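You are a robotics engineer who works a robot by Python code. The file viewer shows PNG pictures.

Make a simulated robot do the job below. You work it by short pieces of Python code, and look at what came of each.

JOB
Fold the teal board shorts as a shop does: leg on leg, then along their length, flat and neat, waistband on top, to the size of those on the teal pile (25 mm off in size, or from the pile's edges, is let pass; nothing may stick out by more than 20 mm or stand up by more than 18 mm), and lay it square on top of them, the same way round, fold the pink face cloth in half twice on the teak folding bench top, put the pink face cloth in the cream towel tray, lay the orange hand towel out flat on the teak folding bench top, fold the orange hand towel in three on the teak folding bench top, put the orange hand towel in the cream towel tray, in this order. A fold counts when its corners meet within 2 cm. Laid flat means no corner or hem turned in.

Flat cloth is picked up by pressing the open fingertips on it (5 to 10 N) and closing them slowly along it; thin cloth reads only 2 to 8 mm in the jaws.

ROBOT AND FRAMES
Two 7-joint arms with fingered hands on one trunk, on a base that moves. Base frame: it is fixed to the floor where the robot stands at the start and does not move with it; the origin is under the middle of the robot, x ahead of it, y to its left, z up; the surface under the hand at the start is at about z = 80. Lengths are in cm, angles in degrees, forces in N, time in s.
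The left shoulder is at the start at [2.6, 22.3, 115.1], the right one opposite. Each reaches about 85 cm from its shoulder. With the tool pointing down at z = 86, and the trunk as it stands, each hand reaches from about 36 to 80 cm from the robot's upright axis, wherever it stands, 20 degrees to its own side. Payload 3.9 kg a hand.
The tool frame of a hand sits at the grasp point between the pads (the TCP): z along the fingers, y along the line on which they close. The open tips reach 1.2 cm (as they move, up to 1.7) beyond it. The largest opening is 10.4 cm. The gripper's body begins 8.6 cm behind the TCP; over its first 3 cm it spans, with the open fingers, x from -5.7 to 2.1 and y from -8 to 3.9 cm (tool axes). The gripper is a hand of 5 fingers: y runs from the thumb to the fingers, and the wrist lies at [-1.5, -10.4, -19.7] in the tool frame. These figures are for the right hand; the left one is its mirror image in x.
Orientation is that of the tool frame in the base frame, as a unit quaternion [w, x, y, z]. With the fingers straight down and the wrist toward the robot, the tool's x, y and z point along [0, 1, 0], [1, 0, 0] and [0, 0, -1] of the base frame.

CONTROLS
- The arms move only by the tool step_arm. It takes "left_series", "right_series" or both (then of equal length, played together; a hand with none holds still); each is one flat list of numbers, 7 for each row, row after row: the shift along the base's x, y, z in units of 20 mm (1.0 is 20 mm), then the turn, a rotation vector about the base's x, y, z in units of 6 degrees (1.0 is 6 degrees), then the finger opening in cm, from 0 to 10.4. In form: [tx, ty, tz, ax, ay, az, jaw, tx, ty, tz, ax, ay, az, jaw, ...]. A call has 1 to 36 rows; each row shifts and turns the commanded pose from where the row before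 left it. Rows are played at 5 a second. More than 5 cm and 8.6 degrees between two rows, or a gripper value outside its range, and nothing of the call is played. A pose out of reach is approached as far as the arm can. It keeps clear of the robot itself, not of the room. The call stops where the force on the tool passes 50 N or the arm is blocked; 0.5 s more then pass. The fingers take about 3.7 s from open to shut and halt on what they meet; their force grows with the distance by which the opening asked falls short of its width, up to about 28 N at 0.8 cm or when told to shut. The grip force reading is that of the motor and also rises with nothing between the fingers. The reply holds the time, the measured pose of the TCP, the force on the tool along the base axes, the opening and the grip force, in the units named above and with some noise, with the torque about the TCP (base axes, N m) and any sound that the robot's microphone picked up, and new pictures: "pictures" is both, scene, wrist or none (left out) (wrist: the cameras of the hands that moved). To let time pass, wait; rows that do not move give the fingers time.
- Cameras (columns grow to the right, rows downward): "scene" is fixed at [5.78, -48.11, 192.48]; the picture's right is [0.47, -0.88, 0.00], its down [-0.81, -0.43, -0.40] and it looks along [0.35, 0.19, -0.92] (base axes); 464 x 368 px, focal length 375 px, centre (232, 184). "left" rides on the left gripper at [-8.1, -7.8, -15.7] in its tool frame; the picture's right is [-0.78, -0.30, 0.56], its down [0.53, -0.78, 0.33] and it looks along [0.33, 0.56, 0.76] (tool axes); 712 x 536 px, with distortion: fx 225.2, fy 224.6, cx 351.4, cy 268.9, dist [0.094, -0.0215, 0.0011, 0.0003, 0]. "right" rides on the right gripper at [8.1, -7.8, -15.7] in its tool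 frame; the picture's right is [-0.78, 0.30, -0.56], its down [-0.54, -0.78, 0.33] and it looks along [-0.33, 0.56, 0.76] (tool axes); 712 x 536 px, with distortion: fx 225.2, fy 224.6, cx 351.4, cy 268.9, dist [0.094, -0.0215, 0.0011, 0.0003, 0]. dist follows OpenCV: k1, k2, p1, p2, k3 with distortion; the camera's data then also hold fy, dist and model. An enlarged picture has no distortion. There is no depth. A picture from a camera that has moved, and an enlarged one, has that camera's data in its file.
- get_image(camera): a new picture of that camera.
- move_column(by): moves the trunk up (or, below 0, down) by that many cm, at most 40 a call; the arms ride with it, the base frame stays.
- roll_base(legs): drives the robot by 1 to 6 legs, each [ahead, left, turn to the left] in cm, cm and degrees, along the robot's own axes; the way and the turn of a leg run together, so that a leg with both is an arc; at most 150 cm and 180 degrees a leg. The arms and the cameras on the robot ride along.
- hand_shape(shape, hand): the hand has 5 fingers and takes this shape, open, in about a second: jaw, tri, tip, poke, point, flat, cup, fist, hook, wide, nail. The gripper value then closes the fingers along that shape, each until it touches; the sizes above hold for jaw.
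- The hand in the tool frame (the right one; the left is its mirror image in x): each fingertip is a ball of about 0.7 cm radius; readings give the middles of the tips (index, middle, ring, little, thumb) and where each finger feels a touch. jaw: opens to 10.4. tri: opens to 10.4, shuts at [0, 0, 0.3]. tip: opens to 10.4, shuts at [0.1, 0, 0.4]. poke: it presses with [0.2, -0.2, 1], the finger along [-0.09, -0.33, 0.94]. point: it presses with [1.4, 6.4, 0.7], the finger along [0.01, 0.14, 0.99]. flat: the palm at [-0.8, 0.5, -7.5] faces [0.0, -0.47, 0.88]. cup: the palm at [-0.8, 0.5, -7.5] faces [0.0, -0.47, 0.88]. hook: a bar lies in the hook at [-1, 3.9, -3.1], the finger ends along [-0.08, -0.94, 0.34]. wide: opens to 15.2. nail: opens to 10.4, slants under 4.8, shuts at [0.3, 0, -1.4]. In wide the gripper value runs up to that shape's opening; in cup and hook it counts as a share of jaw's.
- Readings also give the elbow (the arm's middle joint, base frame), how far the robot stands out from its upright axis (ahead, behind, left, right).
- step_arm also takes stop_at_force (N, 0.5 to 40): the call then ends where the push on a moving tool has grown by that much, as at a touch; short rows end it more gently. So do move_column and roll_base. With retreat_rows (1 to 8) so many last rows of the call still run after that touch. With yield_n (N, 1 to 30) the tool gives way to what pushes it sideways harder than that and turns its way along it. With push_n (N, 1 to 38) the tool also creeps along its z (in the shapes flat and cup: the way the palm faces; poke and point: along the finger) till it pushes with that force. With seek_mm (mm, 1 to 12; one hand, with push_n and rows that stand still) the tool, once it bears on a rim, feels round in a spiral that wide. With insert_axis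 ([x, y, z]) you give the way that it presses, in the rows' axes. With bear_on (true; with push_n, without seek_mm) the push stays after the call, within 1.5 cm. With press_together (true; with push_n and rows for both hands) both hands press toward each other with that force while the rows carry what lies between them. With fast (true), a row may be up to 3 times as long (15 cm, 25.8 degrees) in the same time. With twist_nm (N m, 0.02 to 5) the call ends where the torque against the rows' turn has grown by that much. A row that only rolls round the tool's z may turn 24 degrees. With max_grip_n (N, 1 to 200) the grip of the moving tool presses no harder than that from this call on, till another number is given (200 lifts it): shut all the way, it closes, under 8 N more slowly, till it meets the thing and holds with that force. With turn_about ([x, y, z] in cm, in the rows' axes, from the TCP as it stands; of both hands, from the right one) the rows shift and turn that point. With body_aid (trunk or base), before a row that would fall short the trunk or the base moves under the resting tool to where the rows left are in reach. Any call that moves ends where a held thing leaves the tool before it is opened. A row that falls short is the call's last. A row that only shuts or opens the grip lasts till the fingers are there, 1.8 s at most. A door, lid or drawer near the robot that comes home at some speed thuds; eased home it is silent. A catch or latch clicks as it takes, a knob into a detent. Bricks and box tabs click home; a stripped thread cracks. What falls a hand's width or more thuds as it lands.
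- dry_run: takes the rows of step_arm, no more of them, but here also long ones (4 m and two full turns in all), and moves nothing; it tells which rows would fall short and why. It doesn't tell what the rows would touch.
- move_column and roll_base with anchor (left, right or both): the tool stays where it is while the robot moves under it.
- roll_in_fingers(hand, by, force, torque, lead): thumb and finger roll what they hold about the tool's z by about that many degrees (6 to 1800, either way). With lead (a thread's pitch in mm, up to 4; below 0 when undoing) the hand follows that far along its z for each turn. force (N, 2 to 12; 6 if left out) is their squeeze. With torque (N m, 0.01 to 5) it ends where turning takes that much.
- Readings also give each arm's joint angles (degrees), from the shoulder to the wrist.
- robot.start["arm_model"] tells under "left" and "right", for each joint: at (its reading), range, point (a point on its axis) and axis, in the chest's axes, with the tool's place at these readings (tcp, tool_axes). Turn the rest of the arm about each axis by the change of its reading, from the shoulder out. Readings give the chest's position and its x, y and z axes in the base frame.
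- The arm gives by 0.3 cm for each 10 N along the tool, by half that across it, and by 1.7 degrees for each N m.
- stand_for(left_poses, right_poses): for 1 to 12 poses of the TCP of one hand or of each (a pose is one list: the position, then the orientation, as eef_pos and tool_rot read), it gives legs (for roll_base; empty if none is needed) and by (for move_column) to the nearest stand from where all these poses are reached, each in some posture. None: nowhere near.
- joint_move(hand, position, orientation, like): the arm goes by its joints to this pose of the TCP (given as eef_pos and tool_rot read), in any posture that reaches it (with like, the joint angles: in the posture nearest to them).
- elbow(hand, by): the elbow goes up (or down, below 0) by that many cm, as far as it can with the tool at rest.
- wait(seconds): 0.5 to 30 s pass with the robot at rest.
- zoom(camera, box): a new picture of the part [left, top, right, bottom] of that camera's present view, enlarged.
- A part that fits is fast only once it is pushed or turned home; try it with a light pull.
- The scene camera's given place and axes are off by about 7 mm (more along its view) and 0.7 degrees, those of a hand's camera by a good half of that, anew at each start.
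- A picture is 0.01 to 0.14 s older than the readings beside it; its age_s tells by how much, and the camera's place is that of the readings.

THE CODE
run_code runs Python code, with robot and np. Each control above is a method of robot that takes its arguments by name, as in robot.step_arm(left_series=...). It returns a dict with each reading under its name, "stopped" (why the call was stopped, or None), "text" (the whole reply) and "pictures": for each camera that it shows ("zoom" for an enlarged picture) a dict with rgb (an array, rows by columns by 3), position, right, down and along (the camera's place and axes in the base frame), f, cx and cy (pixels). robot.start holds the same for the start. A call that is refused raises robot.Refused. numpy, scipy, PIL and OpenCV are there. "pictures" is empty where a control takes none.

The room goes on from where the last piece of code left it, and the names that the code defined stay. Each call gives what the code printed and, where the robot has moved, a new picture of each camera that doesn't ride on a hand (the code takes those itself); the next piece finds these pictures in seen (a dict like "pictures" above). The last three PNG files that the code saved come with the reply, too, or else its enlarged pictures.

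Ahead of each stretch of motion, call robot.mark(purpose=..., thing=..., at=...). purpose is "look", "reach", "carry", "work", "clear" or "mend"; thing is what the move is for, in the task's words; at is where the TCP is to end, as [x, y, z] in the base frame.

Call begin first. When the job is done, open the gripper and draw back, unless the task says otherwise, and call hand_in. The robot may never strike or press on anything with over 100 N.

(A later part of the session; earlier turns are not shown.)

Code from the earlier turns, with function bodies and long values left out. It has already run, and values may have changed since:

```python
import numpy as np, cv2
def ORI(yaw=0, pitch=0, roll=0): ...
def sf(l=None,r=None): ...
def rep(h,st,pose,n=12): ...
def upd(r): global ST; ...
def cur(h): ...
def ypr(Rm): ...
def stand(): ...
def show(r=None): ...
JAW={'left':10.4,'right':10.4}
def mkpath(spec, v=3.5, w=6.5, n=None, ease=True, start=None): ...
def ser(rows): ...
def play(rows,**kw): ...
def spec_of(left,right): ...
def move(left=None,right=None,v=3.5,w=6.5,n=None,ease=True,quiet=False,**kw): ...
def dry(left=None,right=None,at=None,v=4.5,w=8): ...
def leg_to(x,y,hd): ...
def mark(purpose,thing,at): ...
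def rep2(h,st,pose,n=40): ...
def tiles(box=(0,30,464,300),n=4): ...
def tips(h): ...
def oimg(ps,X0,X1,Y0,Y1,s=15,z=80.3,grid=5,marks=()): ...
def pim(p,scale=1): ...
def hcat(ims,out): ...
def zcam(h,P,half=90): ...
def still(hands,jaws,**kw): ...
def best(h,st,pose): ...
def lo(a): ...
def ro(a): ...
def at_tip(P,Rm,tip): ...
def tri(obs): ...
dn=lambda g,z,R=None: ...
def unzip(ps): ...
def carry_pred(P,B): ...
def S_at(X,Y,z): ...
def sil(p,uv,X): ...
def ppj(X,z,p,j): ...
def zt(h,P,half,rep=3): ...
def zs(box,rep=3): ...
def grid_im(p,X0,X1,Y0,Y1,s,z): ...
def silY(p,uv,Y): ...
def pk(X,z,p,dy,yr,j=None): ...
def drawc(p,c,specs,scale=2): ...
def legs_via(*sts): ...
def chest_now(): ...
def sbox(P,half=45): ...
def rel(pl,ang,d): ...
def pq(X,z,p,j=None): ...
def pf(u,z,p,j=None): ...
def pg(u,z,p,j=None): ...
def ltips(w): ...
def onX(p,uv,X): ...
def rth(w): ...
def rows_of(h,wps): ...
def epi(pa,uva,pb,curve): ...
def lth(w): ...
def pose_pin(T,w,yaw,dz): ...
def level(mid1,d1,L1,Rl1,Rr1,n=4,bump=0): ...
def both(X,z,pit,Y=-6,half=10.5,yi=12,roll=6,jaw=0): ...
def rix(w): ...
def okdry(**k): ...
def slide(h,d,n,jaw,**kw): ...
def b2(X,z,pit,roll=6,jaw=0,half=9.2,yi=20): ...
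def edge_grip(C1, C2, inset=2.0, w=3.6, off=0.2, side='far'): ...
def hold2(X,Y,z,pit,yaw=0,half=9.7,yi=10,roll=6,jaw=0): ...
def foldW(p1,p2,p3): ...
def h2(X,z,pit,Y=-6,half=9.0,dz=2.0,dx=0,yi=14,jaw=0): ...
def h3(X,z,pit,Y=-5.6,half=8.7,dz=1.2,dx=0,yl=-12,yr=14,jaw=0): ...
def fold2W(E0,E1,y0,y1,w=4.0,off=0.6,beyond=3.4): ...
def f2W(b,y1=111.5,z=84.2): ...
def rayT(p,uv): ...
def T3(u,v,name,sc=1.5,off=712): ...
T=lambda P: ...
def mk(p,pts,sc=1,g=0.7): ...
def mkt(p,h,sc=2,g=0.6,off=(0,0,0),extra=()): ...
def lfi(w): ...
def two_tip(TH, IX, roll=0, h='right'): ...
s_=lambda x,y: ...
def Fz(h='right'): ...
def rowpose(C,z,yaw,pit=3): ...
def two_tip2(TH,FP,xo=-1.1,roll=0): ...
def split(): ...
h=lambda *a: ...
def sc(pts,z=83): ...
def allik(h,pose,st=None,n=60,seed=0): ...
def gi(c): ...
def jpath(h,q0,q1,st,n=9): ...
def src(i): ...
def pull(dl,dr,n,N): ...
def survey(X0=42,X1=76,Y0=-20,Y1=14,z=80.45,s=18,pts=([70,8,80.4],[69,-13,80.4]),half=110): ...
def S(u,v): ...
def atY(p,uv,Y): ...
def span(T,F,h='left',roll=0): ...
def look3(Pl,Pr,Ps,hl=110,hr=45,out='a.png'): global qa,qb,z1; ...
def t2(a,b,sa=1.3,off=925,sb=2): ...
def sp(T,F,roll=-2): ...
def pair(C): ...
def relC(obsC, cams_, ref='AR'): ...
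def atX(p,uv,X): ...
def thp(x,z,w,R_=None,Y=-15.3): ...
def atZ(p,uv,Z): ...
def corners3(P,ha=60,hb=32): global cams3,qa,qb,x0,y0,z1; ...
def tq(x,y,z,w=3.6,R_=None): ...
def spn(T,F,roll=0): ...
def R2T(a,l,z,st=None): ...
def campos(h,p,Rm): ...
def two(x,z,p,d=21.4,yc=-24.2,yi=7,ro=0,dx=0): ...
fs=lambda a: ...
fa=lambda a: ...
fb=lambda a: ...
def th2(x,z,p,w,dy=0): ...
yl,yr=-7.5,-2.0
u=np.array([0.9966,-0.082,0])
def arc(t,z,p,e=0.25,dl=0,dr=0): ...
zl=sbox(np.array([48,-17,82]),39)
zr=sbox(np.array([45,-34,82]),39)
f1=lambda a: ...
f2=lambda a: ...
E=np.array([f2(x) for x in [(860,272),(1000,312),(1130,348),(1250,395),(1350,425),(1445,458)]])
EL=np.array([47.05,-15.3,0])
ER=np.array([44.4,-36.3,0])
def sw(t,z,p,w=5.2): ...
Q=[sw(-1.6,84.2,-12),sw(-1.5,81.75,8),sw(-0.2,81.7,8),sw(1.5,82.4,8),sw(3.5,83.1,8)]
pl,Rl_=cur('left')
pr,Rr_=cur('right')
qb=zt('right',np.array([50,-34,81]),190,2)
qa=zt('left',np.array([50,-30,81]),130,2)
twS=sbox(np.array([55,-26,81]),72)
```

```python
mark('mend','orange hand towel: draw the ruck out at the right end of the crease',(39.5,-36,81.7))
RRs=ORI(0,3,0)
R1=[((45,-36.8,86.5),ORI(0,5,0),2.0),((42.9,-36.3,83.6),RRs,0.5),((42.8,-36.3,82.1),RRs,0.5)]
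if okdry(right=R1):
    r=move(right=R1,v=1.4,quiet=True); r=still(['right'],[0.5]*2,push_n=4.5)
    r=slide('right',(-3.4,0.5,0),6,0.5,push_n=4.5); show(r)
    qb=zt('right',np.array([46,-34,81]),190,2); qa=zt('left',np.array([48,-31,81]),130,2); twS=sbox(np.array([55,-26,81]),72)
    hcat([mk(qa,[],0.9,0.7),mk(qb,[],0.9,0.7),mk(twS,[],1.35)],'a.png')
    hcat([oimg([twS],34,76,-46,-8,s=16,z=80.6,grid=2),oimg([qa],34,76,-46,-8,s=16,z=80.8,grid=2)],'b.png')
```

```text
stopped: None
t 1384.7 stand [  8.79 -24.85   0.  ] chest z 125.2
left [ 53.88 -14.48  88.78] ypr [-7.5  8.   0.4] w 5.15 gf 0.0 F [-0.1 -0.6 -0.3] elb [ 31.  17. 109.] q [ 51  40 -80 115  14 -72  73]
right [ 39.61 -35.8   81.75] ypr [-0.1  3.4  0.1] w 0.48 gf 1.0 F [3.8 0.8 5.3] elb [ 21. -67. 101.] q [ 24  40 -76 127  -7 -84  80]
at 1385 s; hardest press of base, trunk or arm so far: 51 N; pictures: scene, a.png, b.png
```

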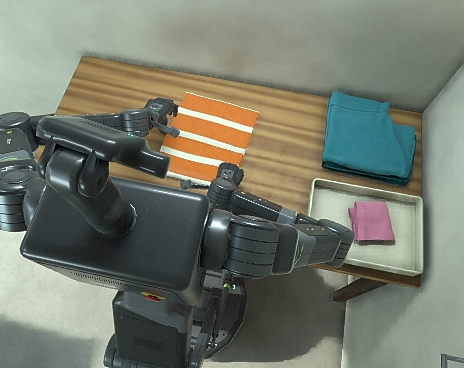

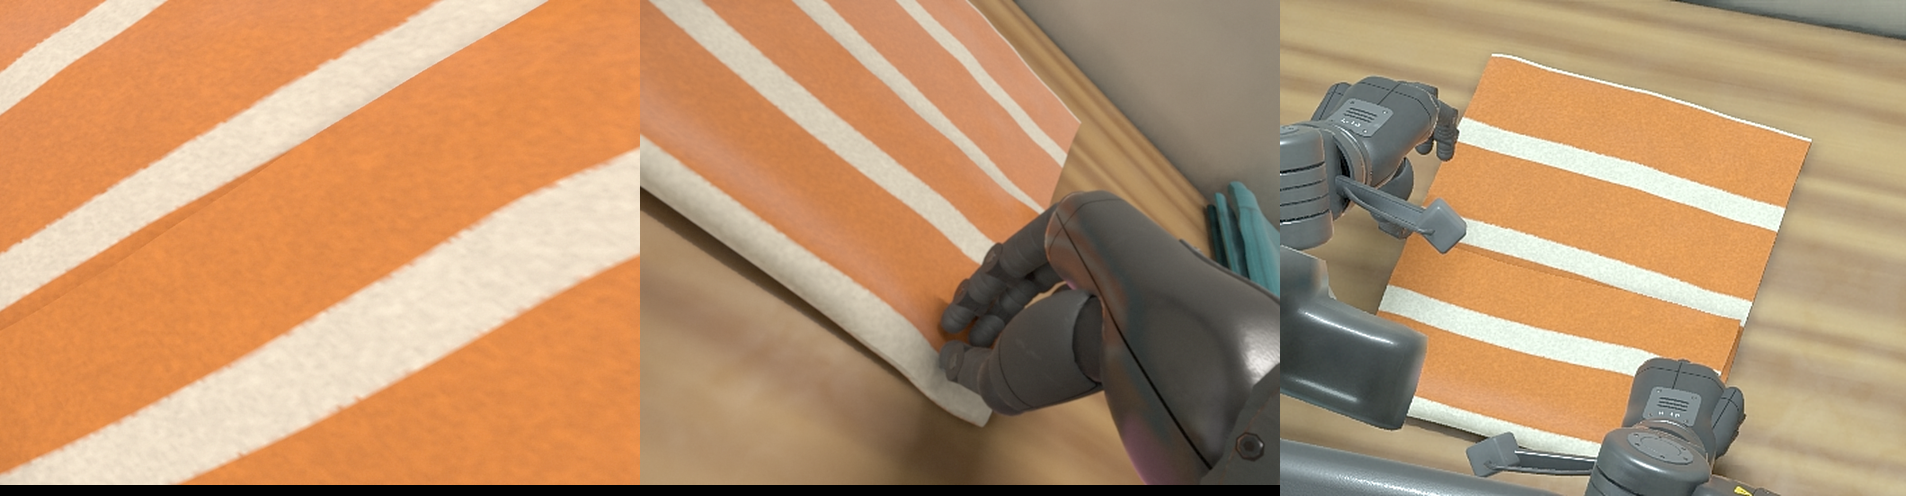

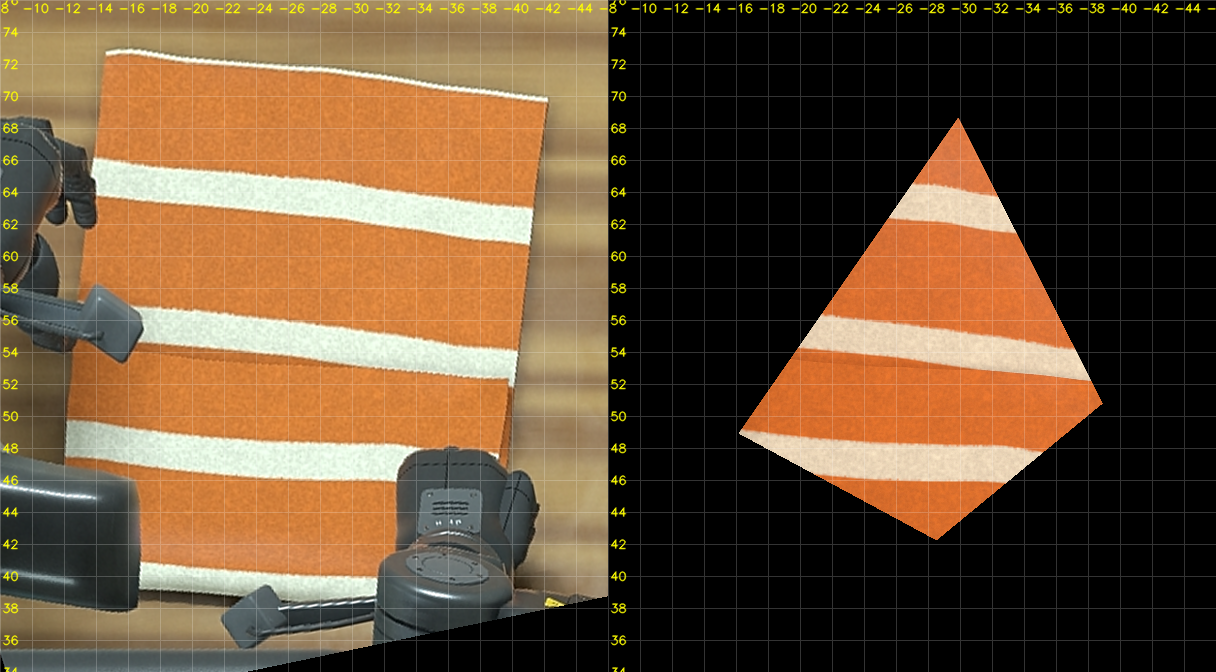

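```python
mark('reach','orange hand towel: far corners, for the second fold',(69,-28,81.4))
yl,yr=-8,-2.5; wj=3.1
gl=at_tip([72.7,-16.7,81.25],ORI(yl,0.5,0),lfi(wj)); gr=at_tip([70.15,-39.2,81.25],ORI(yr,0.5,0),rth(wj)*[1,-1,1]+[0,-0.09,0.09])
pr,Rr_=cur('right'); pl,Rl_=cur('left')
L1=[(pl+[0.5,0,0],Rl_,5),((63,-15.5,88),ORI(yl,4,0),4),(gl[0]+[0,0,2.2],gl[1],wj)]
R1=[(pr+[0.3,0,3.5],Rr_,1.0),((56,-38,88),ORI(yr,3,0),2.6),(gr[0]+[0,0,2.2],gr[1],wj)]
if okdry(left=L1,right=R1):
    r=move(left=L1,right=R1,v=2.6,max_grip_n=9)
    twS=sbox(np.array([53,-26,81]),72); qb=zt('right',np.array([68,-38,80.6]),110,2); qa=zt('left',np.array([70,-17,80.6]),110,2)
    hcat([mk(qa,[],0.9,0.7),mk(qb,[],0.9,0.7),mk(twS,[],1.35)],'a.png')
    oimg([twS],34,64,-44,-8,s=24,z=80.7,grid=2).save('b.png')
```

```text
stopped: None
t 1388.3 stand [  8.79 -24.85   0.  ] chest z 125.2
left [ 70.5  -16.41  83.8 ] ypr [-8.2  0.6 -0.3] w 3.14 gf 0.0 F [-0.2 -0.8 -0.2] elb [ 38.   6. 110.] q [ 61  19 -78  63  37 -51  48]
right [ 67.67 -39.15  83.49] ypr [-2.1  0.1 -0.1] w 3.17 gf 0.1 F [ 1.3  0.5 -0.3] elb [ 34. -59. 106.] q [ 50  25 -63  75  25 -62  53]
at 1388 s; hardest press of base, trunk or arm so far: 51 N; pictures: scene, a.png, b.png
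```

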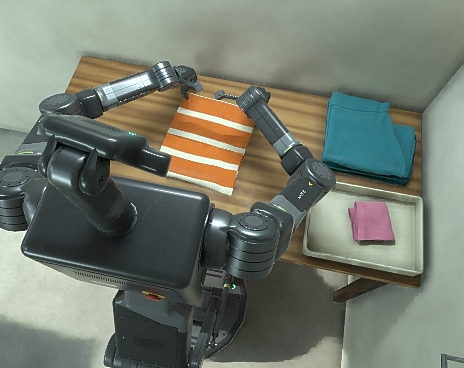

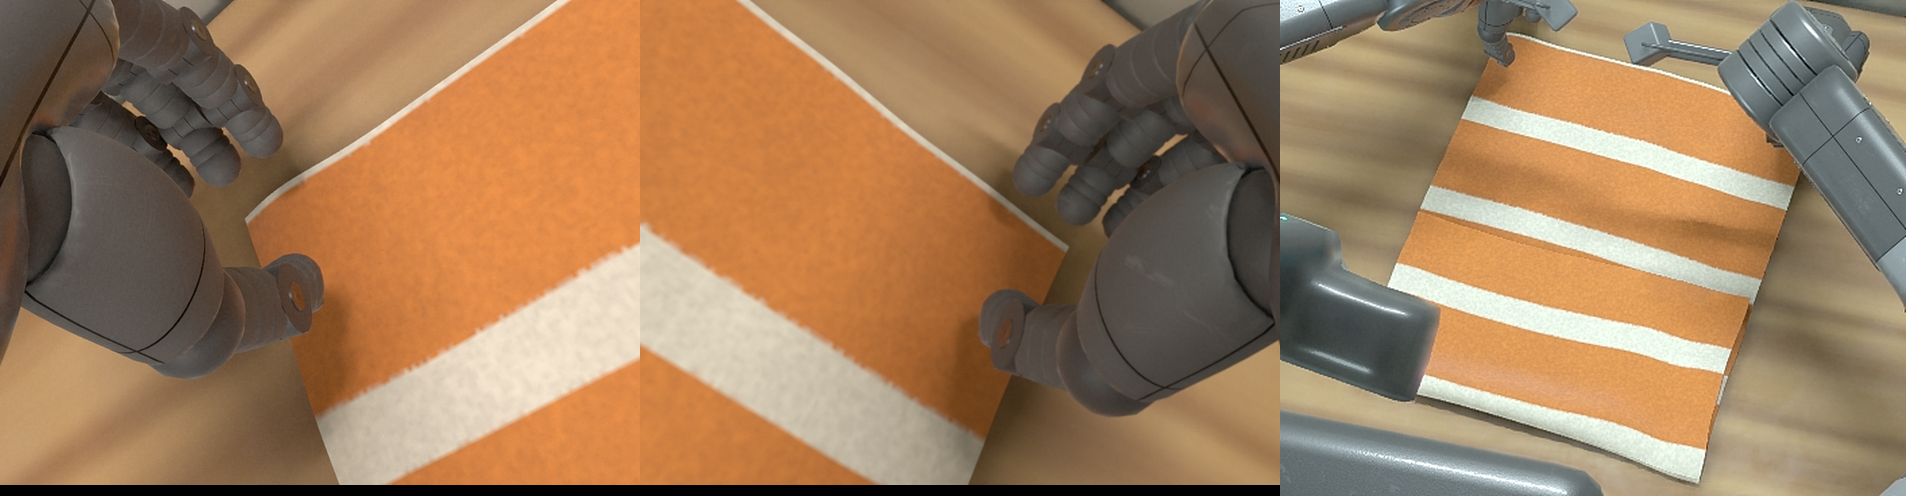

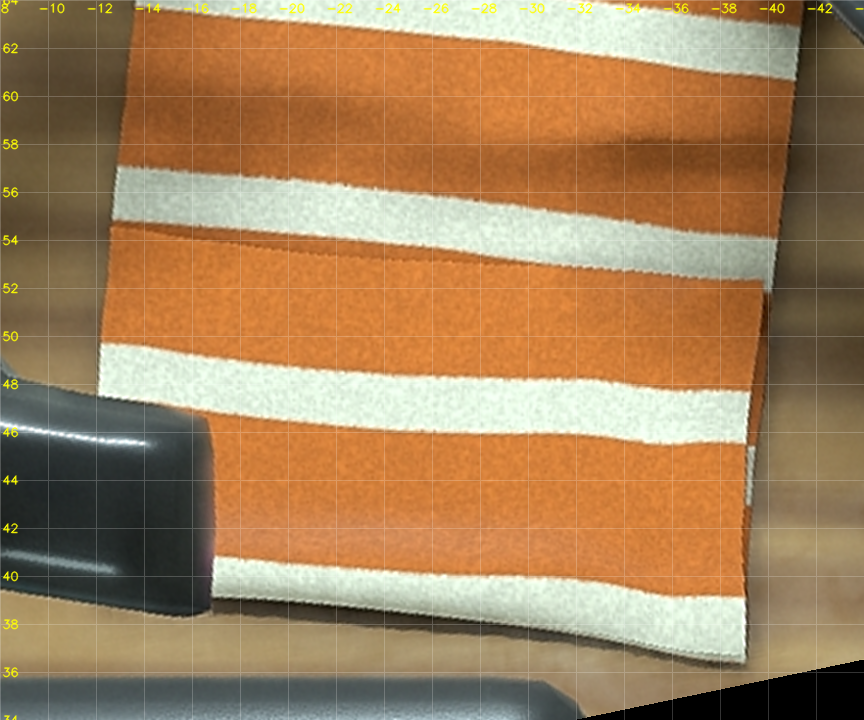

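```python
fa=lambda a:(a[0]/.9,a[1]/.9); fb=lambda a:((a[0]-640)/.9,a[1]/.9)
eL=[atZ(qa,fa(uv),80.6)+[0.2,0.6,0] for uv in [(245,218),(290,183),(350,150)]]; eR=[atZ(qb,fb(uv),80.4) for uv in [(1068,247),(1020,209),(960,167)]]
print(eL,eR); print(tips('left')[:2].round(2),tips('right')[:2].round(2))
xl=np.interp(-16.7,[e[1] for e in eL][::-1],[e[0] for e in eL][::-1]); xr=np.interp(-39.2,[e[1] for e in eR],[e[0] for e in eR]); print(xl,xr)
xl=(xl+72.7)/2; xr=(xr+70.15)/2
gl=at_tip([xl-0.1,-16.7,81.25],ORI(yl,0.5,0),lfi(wj)); gr=at_tip([xr-0.1,-39.2,81.25],ORI(yr,0.5,0),lfi(wj))
r=move(left=[(gl[0],gl[1],wj)],right=[(gr[0],gr[1],wj)],n=3,quiet=True)
r=still(['left','right'],[wj]*3,push_n=6); print(tips('left').round(2),tips('right').round(2))
pl,_=cur('left'); pr,_=cur('right'); u=np.array([0.9957,-0.0924,0]); vv=np.array([0.0924,0.9957,0])
L1=[(pl-u*d,ORI(yl,p_,0),j) for d,p_,j in [(0.45,1.5,2.2),(0.95,3,1.1),(1.2,4,0),(1.2,4,0)]]
R1=[(pr-u*d,ORI(yr,p_,0),j) for d,p_,j in [(0.45,1.5,2.2),(0.95,3,1.1),(1.2,4,0),(1.2,4,0)]]
r=move(left=L1,right=R1,n=11,ease=False,push_n=6,max_grip_n=9); print(tips('left').round(2),tips('right').round(2))
qb=zt('right',np.array([67,-37,81]),110,2); qa=zt('left',np.array([70,-18,81]),110,2)
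hcat([mk(qa,[],1.2,0.7),mk(qb,[],1.2,0.7)],'a.png')
```

```text
[array([ 72.93, -14.19,  80.6 ]), array([ 72.88, -16.24,  80.6 ]), array([ 72.41, -18.58,  80.6 ])] [array([ 70.07, -42.06,  80.4 ]), array([ 70.41, -39.82,  80.4 ]), array([ 70.63, -37.24,  80.4 ])]
[[ 72.68 -17.33  83.36]
 [ 72.87 -15.63  83.41]] [[ 69.93 -38.67  83.13]
 [ 69.84 -40.29  83.08]]
72.78760683760684 70.46286821705426
[[ 72.61 -17.32  80.86]
 [ 72.79 -15.62  80.91]
 [ 73.03 -14.09  81.27]
 [ 73.43 -12.6   82.48]
 [ 68.14 -16.16  80.94]] [[ 70.26 -38.61  81.2 ]
 [ 70.16 -40.23  81.14]
 [ 70.14 -41.93  81.47]
 [ 70.27 -43.52  82.69]
 [ 65.7  -38.99  81.16]]
stopped: None
t 1393.1 stand [  8.79 -24.85   0.  ] chest z 125.2
left [ 69.4  -16.34  81.03] ypr [-8.3  4.3  0.1] w 1.34 gf 9.0 F [ 0.2 -0.8  7.2] elb [ 36.   7. 108.] q [ 57  20 -80  65  28 -47  55]
right [ 66.98 -38.91  81.38] ypr [-2.7  4.3  0.1] w 1.31 gf 9.2 F [2.7 0.5 7.1] elb [ 32. -59. 105.] q [ 46  25 -64  76  17 -58  58]
[[ 70.49 -17.12  80.72]
 [ 70.83 -15.45  80.85]
 [ 70.62 -13.82  81.15]
 [ 71.13 -12.38  82.34]
 [ 68.84 -16.26  81.02]] [[ 68.27 -38.38  81.18]
 [ 68.18 -39.99  81.16]
 [ 67.67 -41.75  81.47]
 [ 67.74 -43.14  82.68]
 [ 66.32 -38.8   81.22]]
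at 1393 s; hardest press of base, trunk or arm so far: 51 N; pictures: scene, a.png
```

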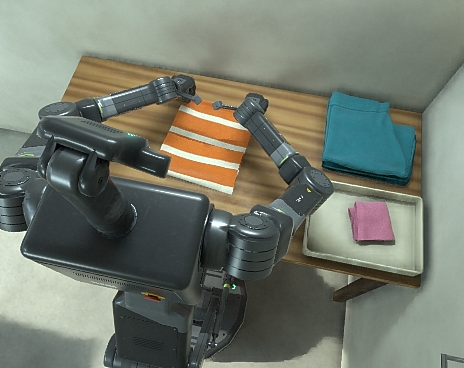

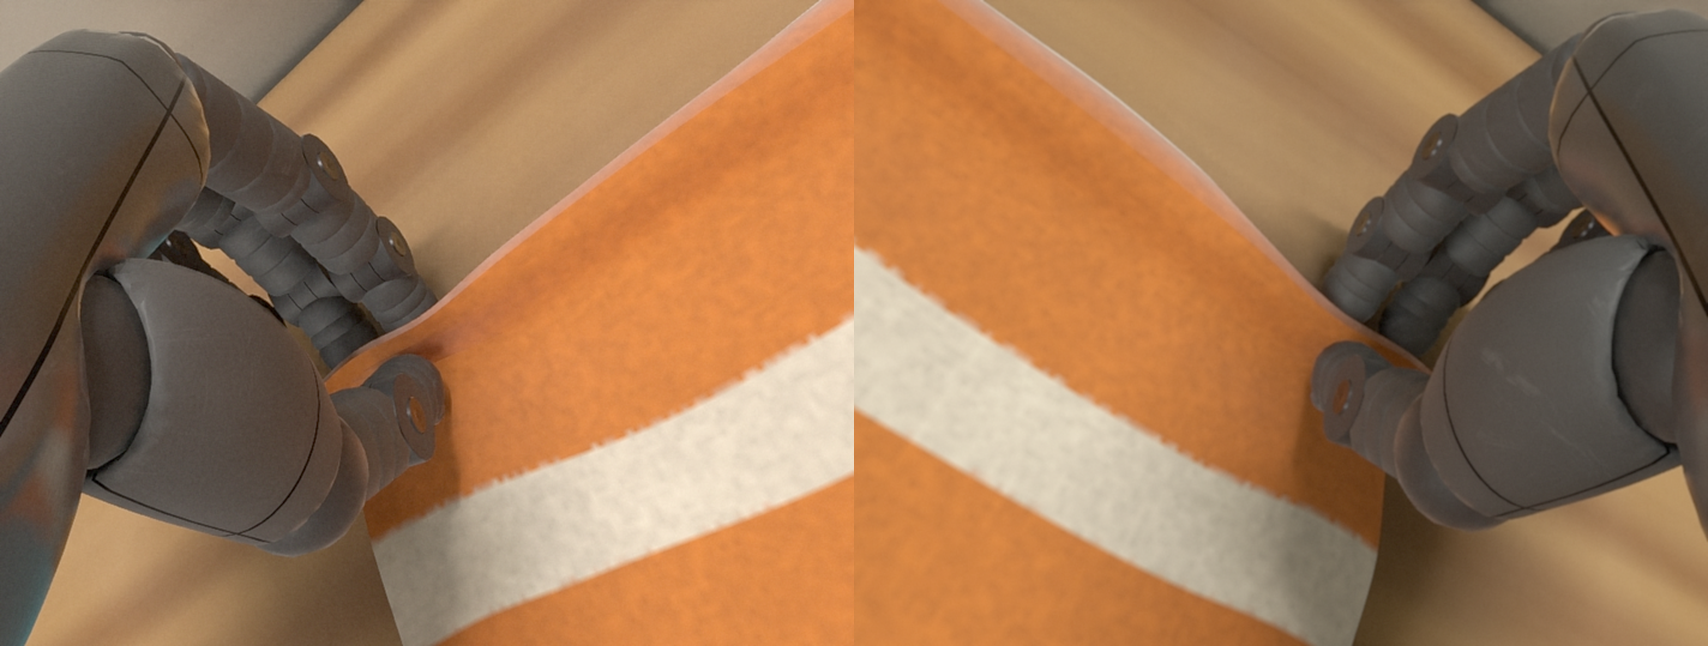

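```python
mark('work','orange hand towel: fold the far third over',(43,-25.3,84))
PL0,_=cur('left'); PR0,_=cur('right')
def arc(t,z,p,e=0.15,dl=0,dr=0):
    a=PL0-u*(t+dl)+vv*e; b=PR0-u*(t+dr)-vv*e; a[2]=b[2]=z
    return (a,ORI(yl,p,0),0),(b,ORI(yr,p,0),0)
P=[arc(0.8,84.8,5,0),arc(3.8,87.6,11),arc(6.5,88.5,18)]
st5=(-2.2,-23.85,0)
Q=[arc(21,87.3,32),arc(23.9,85.3,42)]
print(okdry(left=[q[0] for q in Q],right=[q[1] for q in Q],at=st5))
if okdry(left=[q[0] for q in P],right=[q[1] for q in P]):
    r=move(left=[q[0] for q in P],right=[q[1] for q in P],v=1.4,w=4.5)
    if r['stopped'] is None:
        r=upd(robot.roll_base(legs=[leg_to(*st5)])); print(r['stopped'])
        r=move(left=[q[0] for q in Q],right=[q[1] for q in Q],v=1.2,w=4.5)
    qb=zt('right',cur('right')[0]+[0,4,-2],200,2); qa=zt('left',cur('left')[0]+[0,-4,-2],200,2); twS=sbox(np.array([46,-25,82]),62)
    hcat([mk(qa,[],0.9,0.7),mk(qb,[],0.9,0.7),mk(twS,[],1.35)],'a.png'); oimg([twS],34,62,-44,-8,s=24,z=81.8,grid=2).save('b.png'); print(tips('left').round(2),tips('right').round(2))
```

```text
True
stopped: None
t 1395.6 stand [  8.79 -24.85   0.  ] chest z 125.15
left [ 62.83 -15.51  88.09] ypr [-7.9 17.9 -0. ] w 1.02 gf 9.2 F [-0.1 -2.2 -0.4] elb [ 32.  14. 108.] q [ 51  34 -77  99   5 -58  73]
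right [ 60.33 -38.43  88.09] ypr [-2.6 17.4  0. ] w 1.06 gf 9.0 F [ 1.6  2.  -0.2] elb [ 28. -65. 104.] q [ 38  35 -63 106  -2 -69  70]
None
stopped: None
t 1400.2 stand [ -2.16 -23.49  -0.1 ] chest z 125.14
left [ 45.46 -14.    85.34] ypr [-8.2 42.   0.1] w 0.83 gf 8.9 F [-0.2 -1.9 -0.7] elb [ 13.  17. 102.] q [ 30  37 -78 104 -48 -58  99]
right [ 43.13 -36.85  85.36] ypr [-2.5 41.8  0.2] w 1.06 gf 8.5 F [ 1.3  1.5 -0.1] elb [  9. -64.  99.] q [ 19  36 -69 108 -51 -66  94]
[[ 46.5  -14.77  85.83]
 [ 46.55 -13.1   85.86]
 [ 46.2  -11.31  85.69]
 [ 45.91  -9.84  86.79]
 [ 45.13 -14.06  84.95]] [[ 44.24 -36.3   85.75]
 [ 44.22 -38.02  85.96]
 [ 43.46 -39.64  85.91]
 [ 42.83 -41.1   86.75]
 [ 42.68 -36.74  84.97]]
at 1400 s; hardest press of base, trunk or arm so far: 51 N; pictures: scene, a.png, b.png
```

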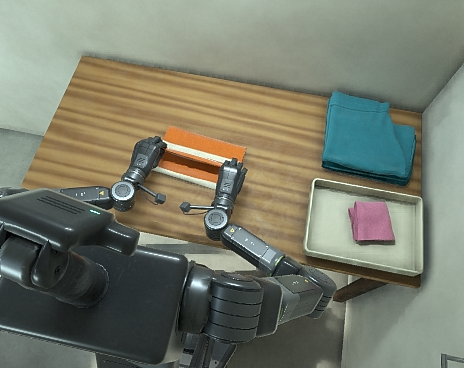

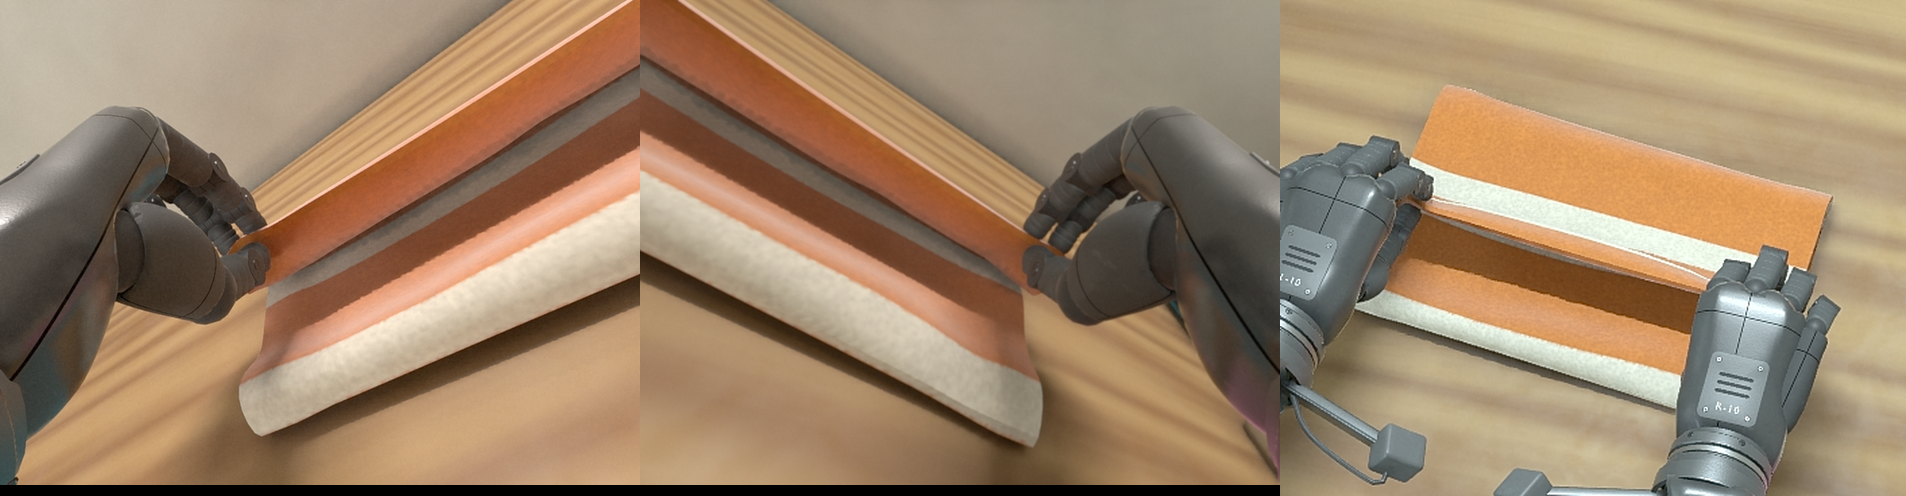

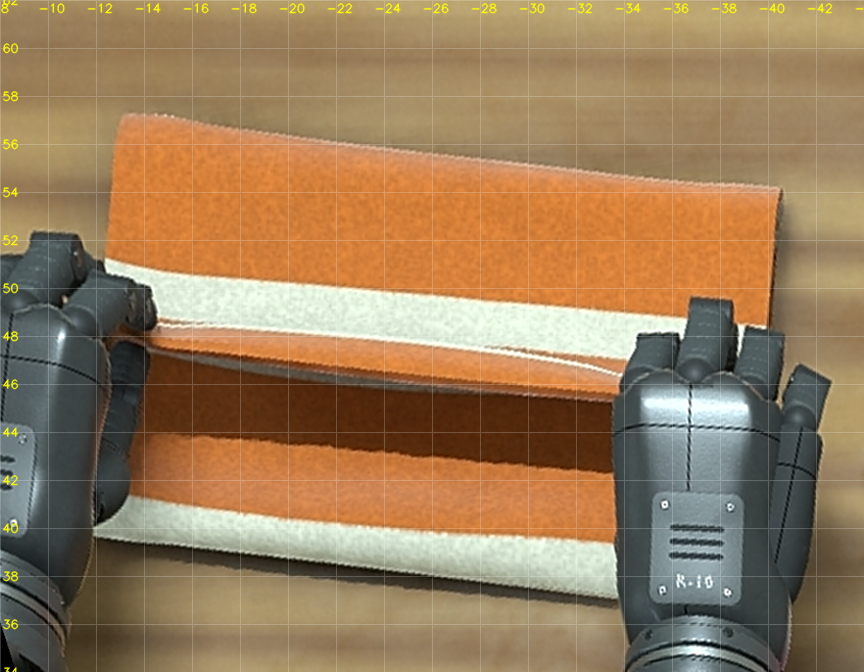

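```python
pl,Rl_=cur('left'); pr,Rr_=cur('right')
a=pl-u*1.75; a[2]=84.0; b=pr-u*2.1; b[2]=84.0
r=move(left=[(a,ORI(yl,46,0),0)],right=[(b,ORI(yr,46,0),0)],n=5)
qb=zt('right',cur('right')[0]+[0,3,-2],150,2); qa=zt('left',cur('left')[0]+[0,-3,-2],150,2); twS=sbox(np.array([46,-25,82]),62)
hcat([mk(qa,[],0.9,0.7),mk(qb,[],0.9,0.7),mk(twS,[],1.35)],'a.png'); oimg([twS],34,62,-44,-8,s=24,z=81.8,grid=2).save('b.png'); print(tips('left').round(2),tips('right').round(2))
```

```text
stopped: None
t 1401.5 stand [ -2.16 -23.49  -0.1 ] chest z 125.16
left [ 43.71 -13.82  84.03] ypr [-8.  46.  -0.2] w 0.83 gf 9.0 F [-0.1 -1.4 -0.8] elb [ 11.  17. 101.] q [ 26  37 -79 102 -58 -59 106]
right [ 40.99 -36.6   84.02] ypr [-2.6 45.9  0.3] w 1.06 gf 8.7 F [ 1.6  1.7 -0.6] elb [  7. -64.  99.] q [ 16  35 -72 105 -60 -68 101]
[[ 44.71 -14.59  84.6 ]
 [ 44.75 -12.92  84.61]
 [ 44.42 -11.13  84.39]
 [ 44.06  -9.65  85.45]
 [ 43.4  -13.89  83.61]] [[ 42.07 -36.05  84.49]
 [ 42.04 -37.77  84.7 ]
 [ 41.28 -39.39  84.6 ]
 [ 40.59 -40.85  85.4 ]
 [ 40.57 -36.49  83.6 ]]
at 1402 s; hardest press of base, trunk or arm so far: 51 N; pictures: scene, a.png, b.png
```

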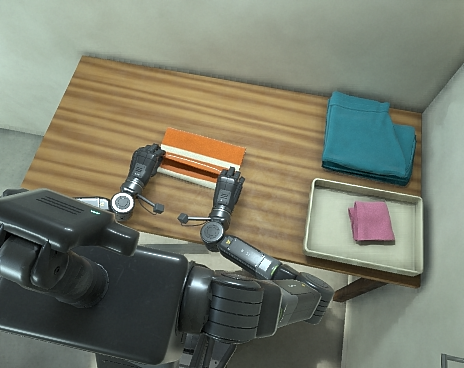

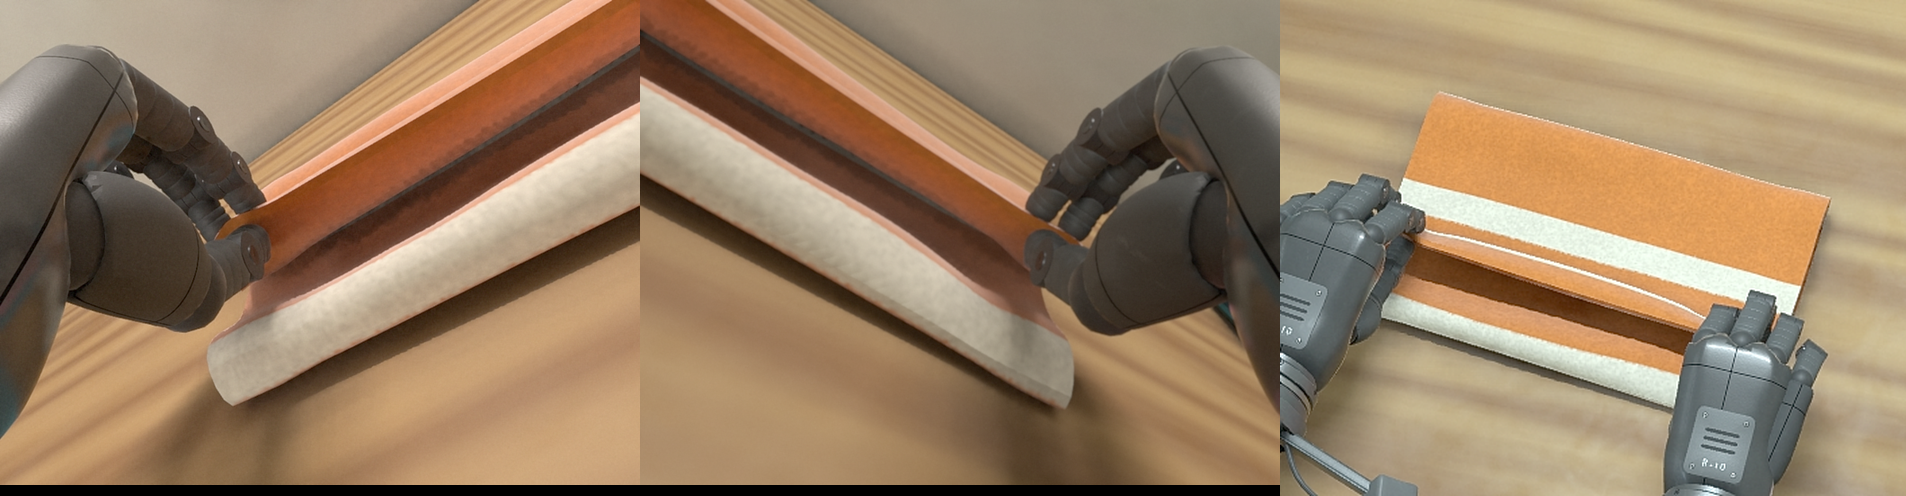

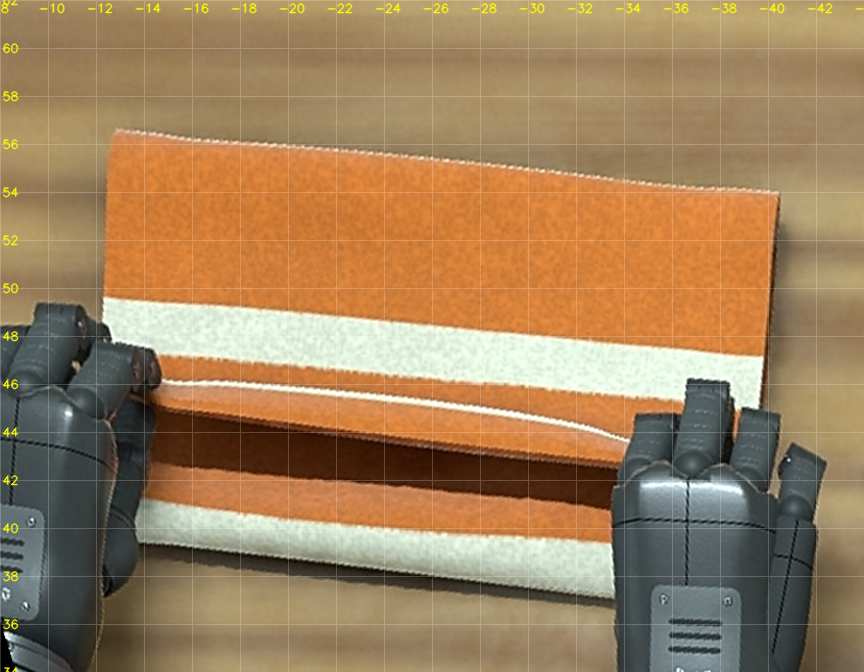

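```python
pl,Rl_=cur('left'); pr,Rr_=cur('right')
a=pl-u*1.1; a[2]=83.9; b=pr-u*1.35; b[2]=83.9
r=move(left=[(a,ORI(yl,48,0),0)],right=[(b,ORI(yr,48,0),0)],n=4,quiet=True)
twS0=sbox(np.array([46,-25,82]),62)
tl=tips('left')[4]; tr=tips('right')[4]; print(tl,tr)
mark('clear','orange hand towel: let go of the second fold',(40,-25,86))
L1=[(*at_tip(tl,ORI(yl,p_,0),lth(w_)),w_) for p_,w_ in [(48,1.8),(46,3.4),(40,5.0)]]
R1=[(*at_tip(tr,ORI(yr,p_,0),rth(w_)),w_) for p_,w_ in [(48,1.8),(46,3.4),(40,5.0)]]
if okdry(left=L1,right=R1):
    r=move(left=L1,right=R1,n=8,ease=False,quiet=True); r=still(['left','right'],[5.0]*2); show(r)
    qb=zt('right',np.array([41,-34,83]),150,2); qa=zt('left',np.array([43,-17,83]),150,2); twS=sbox(np.array([46,-25,82]),62)
    hcat([mk(qa,[],0.9,0.7),mk(qb,[],0.9,0.7),mk(twS,[],1.35)],'a.png'); hcat([oimg([twS0],34,62,-44,-8,s=24,z=81.8,grid=2),oimg([twS],34,62,-44,-8,s=24,z=81.8,grid=2)],'b.png'); print(tips('left').round(2),tips('right').round(2))
```

```text
[ 42.33 -13.78  83.46] [ 39.24 -36.42  83.49]
stopped: None
t 1405.3 stand [ -2.16 -23.49  -0.1 ] chest z 125.13
left [ 44.67 -14.07  85.83] ypr [-7.4 40.3 -0.5] w 4.77 gf 0.1 F [-0.  -0.5 -0.4] elb [ 13.  17. 102.] q [ 30  38 -78 106 -44 -59  97]
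right [ 41.6  -36.55  85.79] ypr [-2.8 40.1  0.2] w 4.86 gf 0.2 F [ 1.4  0.3 -0.2] elb [  8. -64.  99.] q [ 19  36 -70 111 -49 -69  93]
[[ 47.28 -15.08  87.64]
 [ 47.43 -13.39  87.6 ]
 [ 47.55 -11.58  87.96]
 [ 47.12 -10.03  88.89]
 [ 42.3  -13.8   83.39]] [[ 44.36 -36.07  87.49]
 [ 44.33 -37.72  87.52]
 [ 44.04 -39.52  87.85]
 [ 43.29 -40.98  89.  ]
 [ 39.18 -36.43  83.43]]
at 1405 s; hardest press of base, trunk or arm so far: 51 N; pictures: scene, a.png, b.png
```

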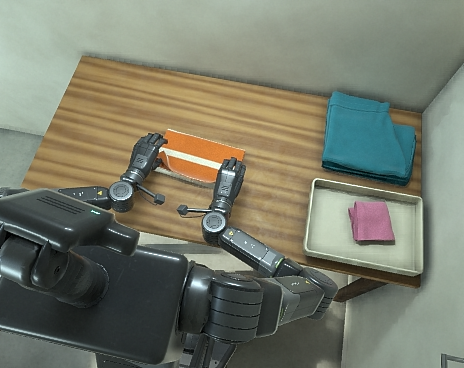

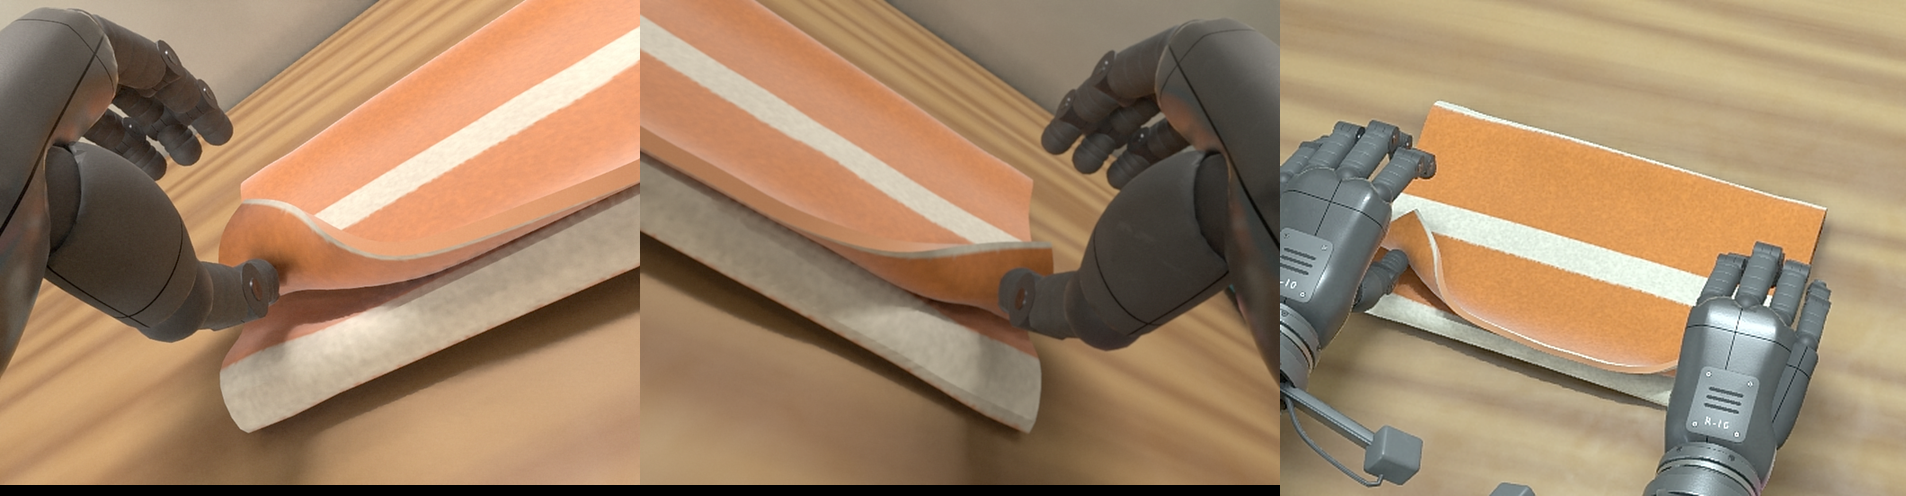

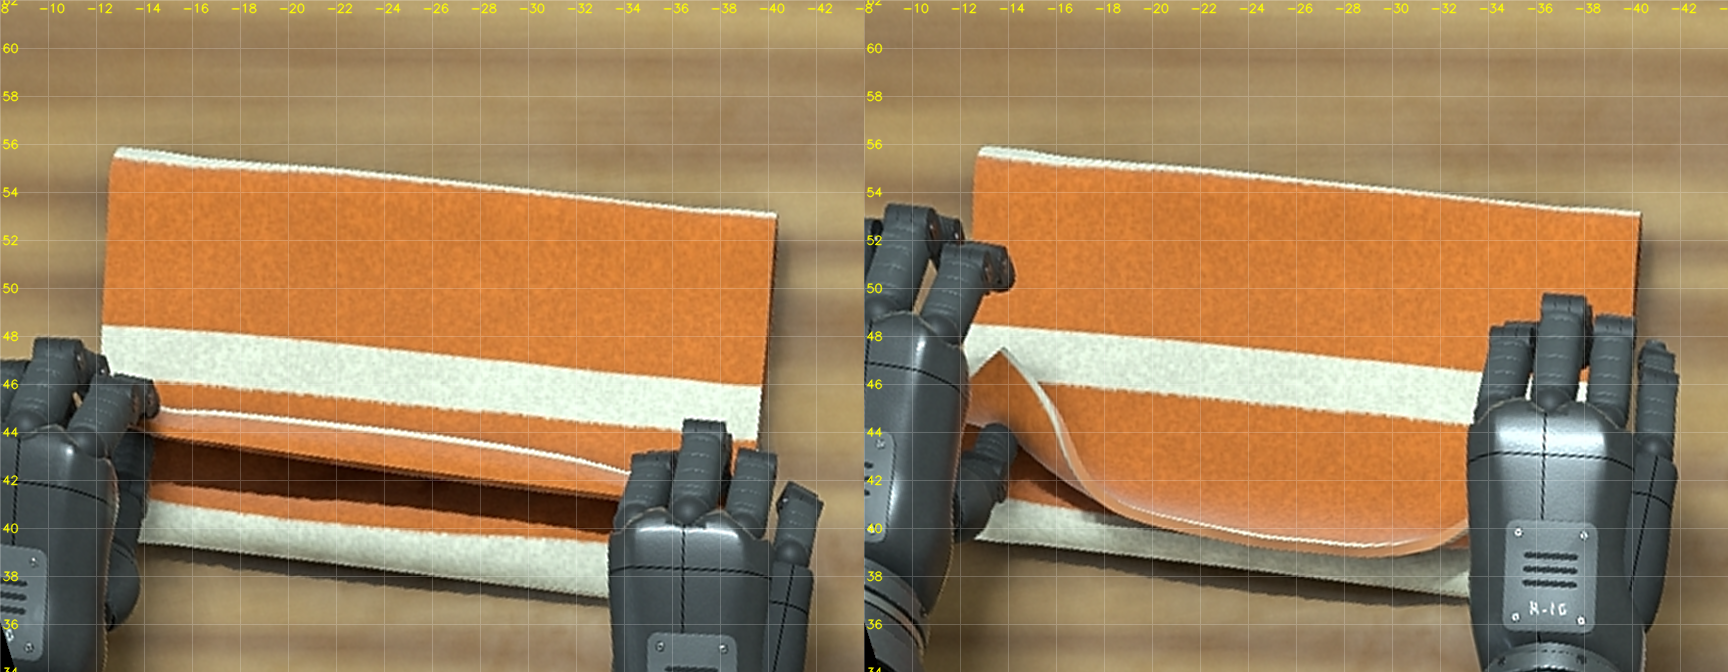

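```python
L1=[(*at_tip(tl-u*d+[0,0,dz],ORI(yl,p_,0),lth(w_)),w_) for d,dz,p_,w_ in [(2.5,0,30,6),(5.5,0.3,18,7.5)]]
R1=[(*at_tip(tr-u*d+[0,0,dz],ORI(yr,p_,0),rth(w_)),w_) for d,dz,p_,w_ in [(2.5,0,30,6),(5.5,0.3,18,7.5)]]
if okdry(left=L1,right=R1):
    r=move(left=L1,right=R1,v=1.0,w=4.5,max_grip_n=1)
    qb=zt('right',np.array([41,-34,82]),170,2); qa=zt('left',np.array([43,-17,82]),170,2); twS=sbox(np.array([46,-25,82]),62)
    hcat([mk(qa,[],0.9,0.7),mk(qb,[],0.9,0.7),mk(twS,[],1.35)],'a.png'); print(tips('left').round(2),tips('right').round(2))
```

```text
stopped: None
t 1407.2 stand [ -2.16 -23.49  -0.1 ] chest z 125.16
left [ 41.1  -13.87  85.41] ypr [-8.2 18.2  0.1] w 7.65 gf 0.1 F [-0.1 -0.6 -0.3] elb [ 15.  18. 105.] q [ 37  40 -78 116  -9 -67  78]
right [ 38.03 -36.15  85.51] ypr [-2.5 18.1 -0.2] w 7.46 gf 0.0 F [ 1.6  0.5 -0.3] elb [ 10. -65. 101.] q [ 23  38 -66 121 -17 -78  76]
[[ 45.2  -15.03  86.42]
 [ 45.47 -13.39  86.41]
 [ 45.71 -11.69  86.81]
 [ 45.61 -10.23  88.14]
 [ 36.88 -13.09  83.71]] [[ 42.43 -35.77  86.51]
 [ 42.24 -37.5   86.46]
 [ 42.23 -39.19  86.76]
 [ 41.56 -40.46  88.04]
 [ 33.83 -35.94  83.88]]
at 1407 s; hardest press of base, trunk or arm so far: 51 N; pictures: scene, a.png
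```

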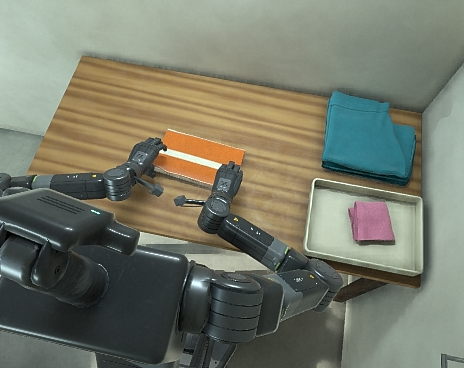

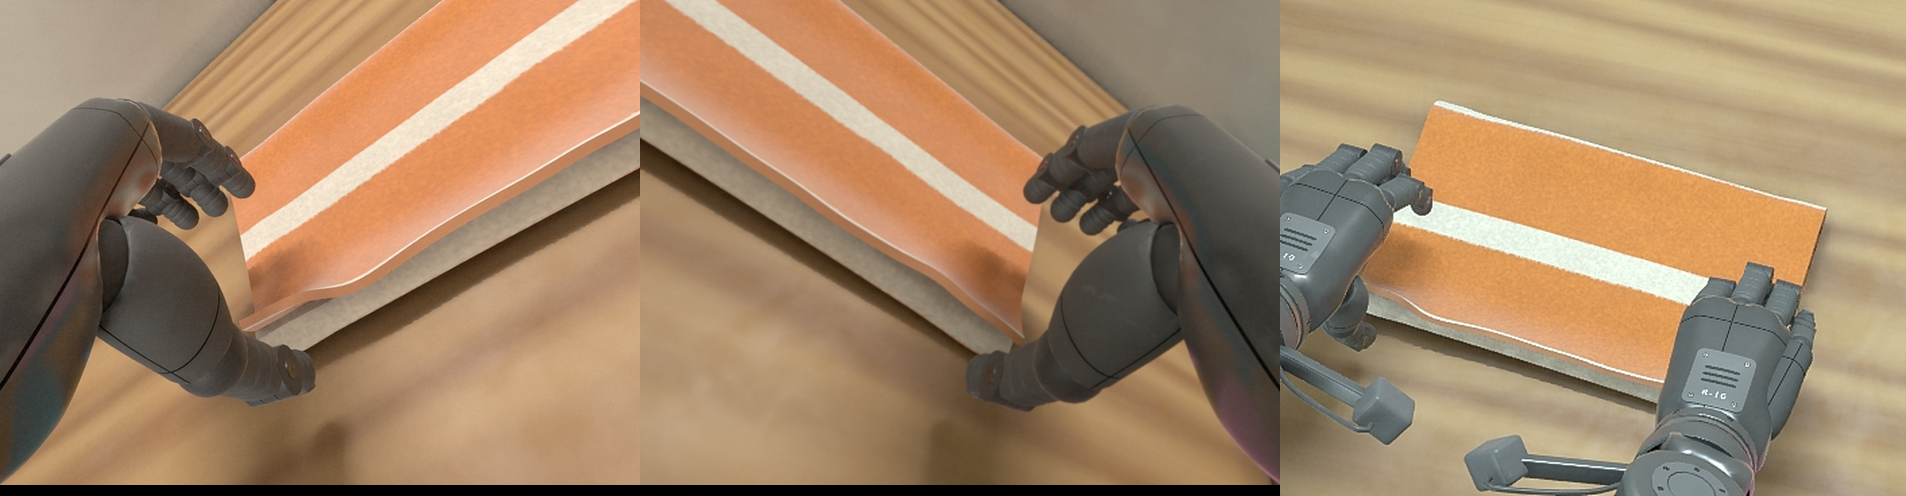

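```python
for h in ('left','right'):
    print(h, cur(h)[0].round(2), JAW[h] if isinstance(JAW,dict) else JAW)
print(stand())
ps=robot.get_image(camera='scene')['pictures']['scene']
pl=robot.get_image(camera='left')['pictures']['left']
pr=robot.get_image(camera='right')['pictures']['right']
from PIL import Image
Image.fromarray(ps['rgb']).resize((928,736)).save('a.png')
Image.fromarray(pl['rgb']).save('b.png')
Image.fromarray(pr['rgb']).save('c.png')
```

```text
left [ 41.1  -13.87  85.41] 7.5
right [ 38.03 -36.15  85.51] 7.5
[ -2.16 -23.49  -0.1 ]
at 1407 s; hardest press of base, trunk or arm so far: 51 N; pictures: a.png, b.png, c.png
```

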